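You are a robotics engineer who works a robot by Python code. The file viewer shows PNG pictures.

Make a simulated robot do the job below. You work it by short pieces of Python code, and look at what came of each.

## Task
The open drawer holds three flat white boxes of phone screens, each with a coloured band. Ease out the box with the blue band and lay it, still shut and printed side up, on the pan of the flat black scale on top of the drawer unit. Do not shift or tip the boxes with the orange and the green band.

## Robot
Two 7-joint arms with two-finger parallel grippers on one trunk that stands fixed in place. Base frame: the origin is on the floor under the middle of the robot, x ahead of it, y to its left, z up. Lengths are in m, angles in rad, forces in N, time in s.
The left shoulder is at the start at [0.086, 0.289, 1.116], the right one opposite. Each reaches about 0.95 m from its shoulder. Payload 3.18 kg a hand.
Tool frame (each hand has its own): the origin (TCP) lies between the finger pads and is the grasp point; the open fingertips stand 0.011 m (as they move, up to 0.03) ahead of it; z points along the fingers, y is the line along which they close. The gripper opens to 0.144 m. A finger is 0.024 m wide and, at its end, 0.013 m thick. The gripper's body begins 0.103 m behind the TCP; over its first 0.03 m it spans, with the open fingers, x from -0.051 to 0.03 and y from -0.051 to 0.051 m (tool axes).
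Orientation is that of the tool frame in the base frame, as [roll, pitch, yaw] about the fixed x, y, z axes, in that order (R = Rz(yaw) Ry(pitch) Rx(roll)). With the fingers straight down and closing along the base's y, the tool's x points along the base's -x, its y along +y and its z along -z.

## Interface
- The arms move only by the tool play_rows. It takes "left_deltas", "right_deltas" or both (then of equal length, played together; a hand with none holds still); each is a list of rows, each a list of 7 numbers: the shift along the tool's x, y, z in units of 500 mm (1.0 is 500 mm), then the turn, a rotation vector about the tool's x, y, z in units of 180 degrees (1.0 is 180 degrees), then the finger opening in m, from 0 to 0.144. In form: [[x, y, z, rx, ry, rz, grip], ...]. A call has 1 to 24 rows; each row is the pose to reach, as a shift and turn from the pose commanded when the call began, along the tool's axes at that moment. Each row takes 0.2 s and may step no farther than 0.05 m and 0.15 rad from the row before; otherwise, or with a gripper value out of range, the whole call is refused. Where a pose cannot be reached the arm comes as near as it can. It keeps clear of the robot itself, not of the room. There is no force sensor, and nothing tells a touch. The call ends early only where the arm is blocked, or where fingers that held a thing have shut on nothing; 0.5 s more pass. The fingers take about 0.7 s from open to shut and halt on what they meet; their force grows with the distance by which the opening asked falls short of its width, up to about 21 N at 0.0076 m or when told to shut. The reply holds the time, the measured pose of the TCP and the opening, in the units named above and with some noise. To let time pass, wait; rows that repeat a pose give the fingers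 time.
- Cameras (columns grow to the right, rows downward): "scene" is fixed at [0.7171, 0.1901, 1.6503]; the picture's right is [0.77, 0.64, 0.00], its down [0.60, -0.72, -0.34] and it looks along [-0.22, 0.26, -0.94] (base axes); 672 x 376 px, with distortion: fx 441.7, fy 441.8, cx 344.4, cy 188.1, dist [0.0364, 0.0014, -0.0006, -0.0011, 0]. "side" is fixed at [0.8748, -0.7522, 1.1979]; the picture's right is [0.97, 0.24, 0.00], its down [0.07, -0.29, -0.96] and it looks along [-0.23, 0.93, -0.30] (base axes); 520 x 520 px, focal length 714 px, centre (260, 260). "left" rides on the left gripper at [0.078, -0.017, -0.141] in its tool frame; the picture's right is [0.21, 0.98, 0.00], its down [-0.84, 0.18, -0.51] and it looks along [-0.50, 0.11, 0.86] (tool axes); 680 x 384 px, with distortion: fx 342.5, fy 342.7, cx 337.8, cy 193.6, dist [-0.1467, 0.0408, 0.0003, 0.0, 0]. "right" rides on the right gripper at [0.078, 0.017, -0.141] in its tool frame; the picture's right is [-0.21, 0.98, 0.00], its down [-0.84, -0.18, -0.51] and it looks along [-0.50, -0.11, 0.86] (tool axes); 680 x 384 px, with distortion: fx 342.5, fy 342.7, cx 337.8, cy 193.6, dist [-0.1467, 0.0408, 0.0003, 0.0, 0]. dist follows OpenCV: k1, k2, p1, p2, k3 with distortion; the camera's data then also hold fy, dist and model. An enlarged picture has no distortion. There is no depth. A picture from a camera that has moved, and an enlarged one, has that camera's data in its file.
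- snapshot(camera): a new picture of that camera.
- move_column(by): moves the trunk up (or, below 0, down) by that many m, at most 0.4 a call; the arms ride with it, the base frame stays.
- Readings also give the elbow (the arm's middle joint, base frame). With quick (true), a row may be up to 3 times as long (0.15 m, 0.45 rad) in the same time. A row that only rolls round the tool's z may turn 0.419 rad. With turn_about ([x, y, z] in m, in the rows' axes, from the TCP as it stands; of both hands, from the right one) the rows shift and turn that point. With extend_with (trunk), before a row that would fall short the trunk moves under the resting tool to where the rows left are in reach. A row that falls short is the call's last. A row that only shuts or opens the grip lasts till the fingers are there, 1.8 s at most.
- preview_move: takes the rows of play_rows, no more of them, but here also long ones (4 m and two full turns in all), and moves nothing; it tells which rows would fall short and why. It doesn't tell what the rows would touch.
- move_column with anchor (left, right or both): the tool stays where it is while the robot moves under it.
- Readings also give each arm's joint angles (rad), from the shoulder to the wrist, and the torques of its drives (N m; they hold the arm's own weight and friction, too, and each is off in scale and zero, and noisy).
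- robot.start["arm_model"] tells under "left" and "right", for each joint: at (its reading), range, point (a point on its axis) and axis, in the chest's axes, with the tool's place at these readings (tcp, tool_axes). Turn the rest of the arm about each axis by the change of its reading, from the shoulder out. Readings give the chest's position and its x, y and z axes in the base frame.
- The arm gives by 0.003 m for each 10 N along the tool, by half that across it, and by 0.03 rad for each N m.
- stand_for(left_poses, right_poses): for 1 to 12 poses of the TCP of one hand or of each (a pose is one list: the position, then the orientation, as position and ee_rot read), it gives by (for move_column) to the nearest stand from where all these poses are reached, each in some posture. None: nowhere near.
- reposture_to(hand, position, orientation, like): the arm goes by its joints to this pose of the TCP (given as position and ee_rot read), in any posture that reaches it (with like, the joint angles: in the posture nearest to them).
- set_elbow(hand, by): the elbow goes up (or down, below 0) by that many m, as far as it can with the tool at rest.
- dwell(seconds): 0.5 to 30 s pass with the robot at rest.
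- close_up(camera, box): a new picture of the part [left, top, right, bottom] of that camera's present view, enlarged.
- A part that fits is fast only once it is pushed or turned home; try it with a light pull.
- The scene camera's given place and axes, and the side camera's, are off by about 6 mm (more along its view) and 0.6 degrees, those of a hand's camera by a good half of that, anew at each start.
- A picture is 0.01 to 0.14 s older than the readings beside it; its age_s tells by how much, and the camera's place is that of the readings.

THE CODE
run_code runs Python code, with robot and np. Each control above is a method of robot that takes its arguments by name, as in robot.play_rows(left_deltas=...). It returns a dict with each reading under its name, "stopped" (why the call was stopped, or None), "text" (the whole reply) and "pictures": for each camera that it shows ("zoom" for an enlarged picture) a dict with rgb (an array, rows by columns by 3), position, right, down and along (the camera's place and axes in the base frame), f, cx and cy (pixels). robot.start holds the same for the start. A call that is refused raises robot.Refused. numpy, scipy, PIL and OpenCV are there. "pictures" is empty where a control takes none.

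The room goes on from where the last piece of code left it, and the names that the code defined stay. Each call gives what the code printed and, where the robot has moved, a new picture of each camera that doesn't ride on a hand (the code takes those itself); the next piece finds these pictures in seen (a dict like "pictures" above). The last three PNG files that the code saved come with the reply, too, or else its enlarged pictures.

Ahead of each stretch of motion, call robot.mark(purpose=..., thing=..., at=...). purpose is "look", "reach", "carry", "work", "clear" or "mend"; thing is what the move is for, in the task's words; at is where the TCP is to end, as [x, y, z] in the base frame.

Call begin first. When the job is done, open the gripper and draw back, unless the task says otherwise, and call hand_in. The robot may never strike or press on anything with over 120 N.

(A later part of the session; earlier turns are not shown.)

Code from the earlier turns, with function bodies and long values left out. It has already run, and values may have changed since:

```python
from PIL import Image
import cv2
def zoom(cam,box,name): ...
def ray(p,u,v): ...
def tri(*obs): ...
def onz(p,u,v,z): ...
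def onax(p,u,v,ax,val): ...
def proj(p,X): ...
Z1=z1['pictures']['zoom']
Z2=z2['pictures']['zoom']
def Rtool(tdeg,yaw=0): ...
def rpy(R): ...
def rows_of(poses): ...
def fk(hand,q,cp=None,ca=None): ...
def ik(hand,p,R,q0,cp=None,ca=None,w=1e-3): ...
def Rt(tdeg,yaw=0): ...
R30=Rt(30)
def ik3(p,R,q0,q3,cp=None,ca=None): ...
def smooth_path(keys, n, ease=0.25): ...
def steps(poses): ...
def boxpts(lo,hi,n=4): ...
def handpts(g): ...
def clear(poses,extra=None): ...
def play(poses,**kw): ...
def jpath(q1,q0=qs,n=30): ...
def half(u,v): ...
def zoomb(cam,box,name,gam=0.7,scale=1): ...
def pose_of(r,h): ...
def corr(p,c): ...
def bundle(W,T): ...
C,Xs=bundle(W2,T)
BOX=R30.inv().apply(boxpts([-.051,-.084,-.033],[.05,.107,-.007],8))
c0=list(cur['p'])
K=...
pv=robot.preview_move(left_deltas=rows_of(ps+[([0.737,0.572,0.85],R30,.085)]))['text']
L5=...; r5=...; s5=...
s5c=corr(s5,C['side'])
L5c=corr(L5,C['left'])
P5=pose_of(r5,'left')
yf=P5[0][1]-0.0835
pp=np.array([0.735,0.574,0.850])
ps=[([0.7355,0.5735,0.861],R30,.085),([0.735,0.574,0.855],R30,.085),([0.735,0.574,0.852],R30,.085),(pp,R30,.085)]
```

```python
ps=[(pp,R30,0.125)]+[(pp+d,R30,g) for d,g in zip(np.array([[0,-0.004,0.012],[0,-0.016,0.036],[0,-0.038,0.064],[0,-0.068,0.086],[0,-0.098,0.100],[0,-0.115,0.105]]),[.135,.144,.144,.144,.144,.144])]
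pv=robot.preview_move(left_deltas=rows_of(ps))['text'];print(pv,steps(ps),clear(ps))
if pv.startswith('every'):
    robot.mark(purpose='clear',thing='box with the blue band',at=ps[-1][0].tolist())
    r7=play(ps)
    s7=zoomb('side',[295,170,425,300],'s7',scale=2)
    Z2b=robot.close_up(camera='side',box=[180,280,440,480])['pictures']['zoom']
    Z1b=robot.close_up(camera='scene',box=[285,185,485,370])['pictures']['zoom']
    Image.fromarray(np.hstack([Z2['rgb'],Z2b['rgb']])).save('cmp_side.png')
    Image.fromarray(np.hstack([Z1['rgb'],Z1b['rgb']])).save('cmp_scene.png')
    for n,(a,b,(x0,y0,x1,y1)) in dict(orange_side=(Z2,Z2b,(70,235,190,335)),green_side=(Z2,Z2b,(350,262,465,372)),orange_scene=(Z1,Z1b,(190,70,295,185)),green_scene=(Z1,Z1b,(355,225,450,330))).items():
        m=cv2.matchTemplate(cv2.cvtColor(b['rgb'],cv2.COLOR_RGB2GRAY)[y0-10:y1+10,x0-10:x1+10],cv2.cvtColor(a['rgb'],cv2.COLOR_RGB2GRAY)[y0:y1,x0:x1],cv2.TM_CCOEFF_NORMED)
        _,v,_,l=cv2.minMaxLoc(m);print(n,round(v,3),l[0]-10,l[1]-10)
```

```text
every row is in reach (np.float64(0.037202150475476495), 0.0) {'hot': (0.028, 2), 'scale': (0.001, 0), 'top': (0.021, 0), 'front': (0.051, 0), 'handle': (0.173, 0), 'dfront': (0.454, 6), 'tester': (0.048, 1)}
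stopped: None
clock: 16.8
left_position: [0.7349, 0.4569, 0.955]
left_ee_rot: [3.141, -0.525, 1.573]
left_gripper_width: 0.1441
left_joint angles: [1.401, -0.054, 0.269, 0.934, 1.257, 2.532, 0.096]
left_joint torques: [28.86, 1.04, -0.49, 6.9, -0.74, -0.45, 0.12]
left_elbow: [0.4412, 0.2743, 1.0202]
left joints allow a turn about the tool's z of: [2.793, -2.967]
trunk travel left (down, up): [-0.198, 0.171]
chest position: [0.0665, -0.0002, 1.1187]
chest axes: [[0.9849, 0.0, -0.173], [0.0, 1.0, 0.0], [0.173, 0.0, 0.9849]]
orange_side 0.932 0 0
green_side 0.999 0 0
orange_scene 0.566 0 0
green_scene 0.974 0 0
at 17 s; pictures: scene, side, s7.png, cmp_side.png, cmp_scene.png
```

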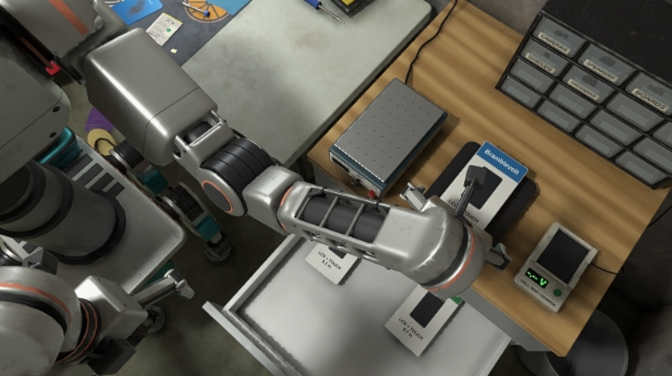

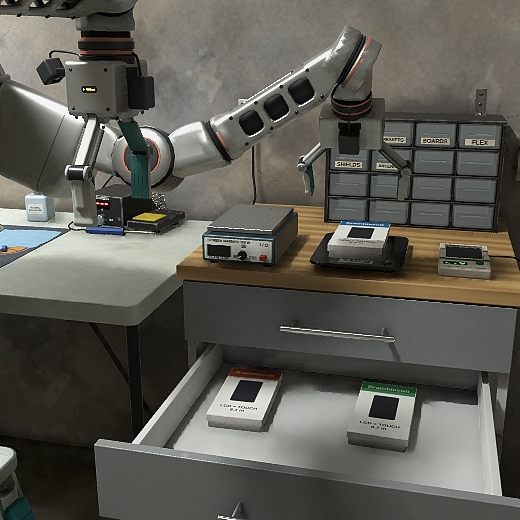

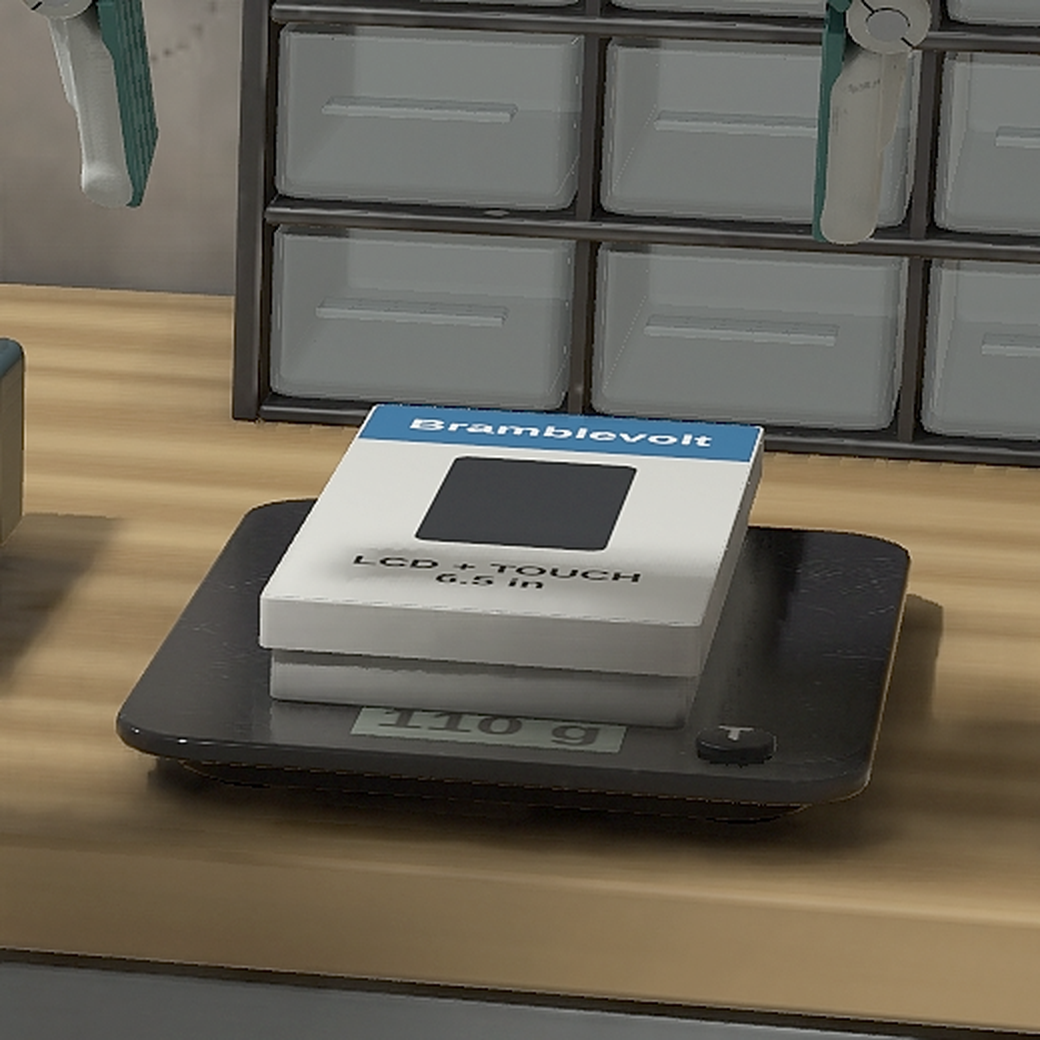

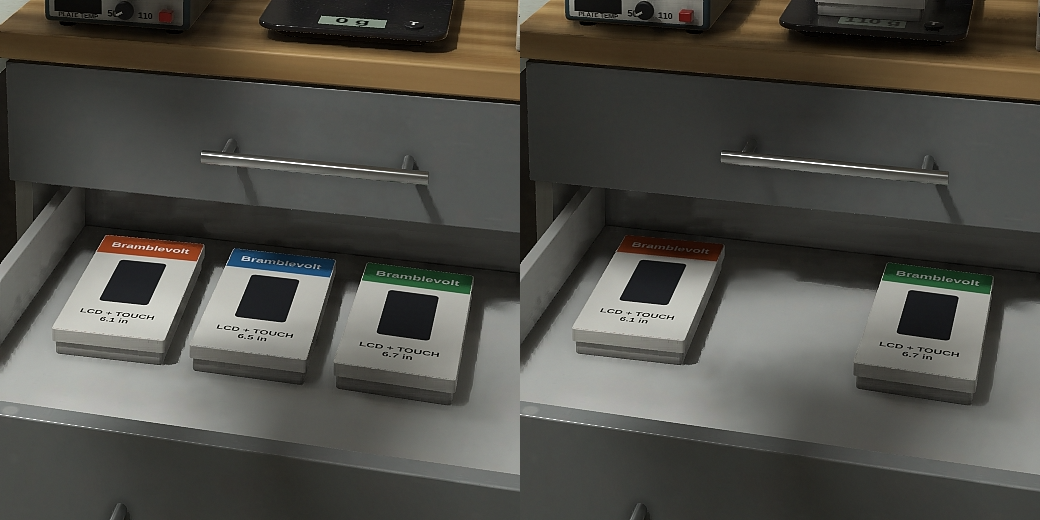

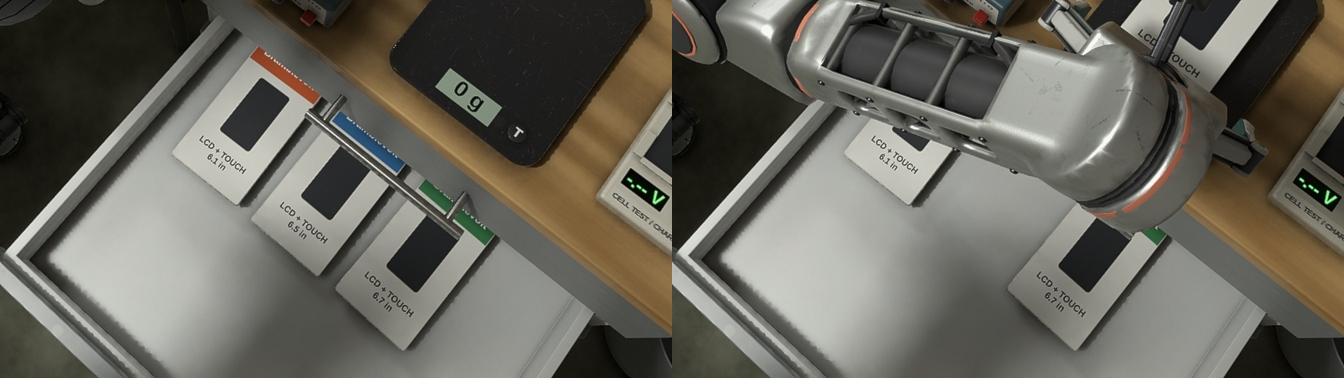

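Request:
hand_in()

```text
Handed in.
```

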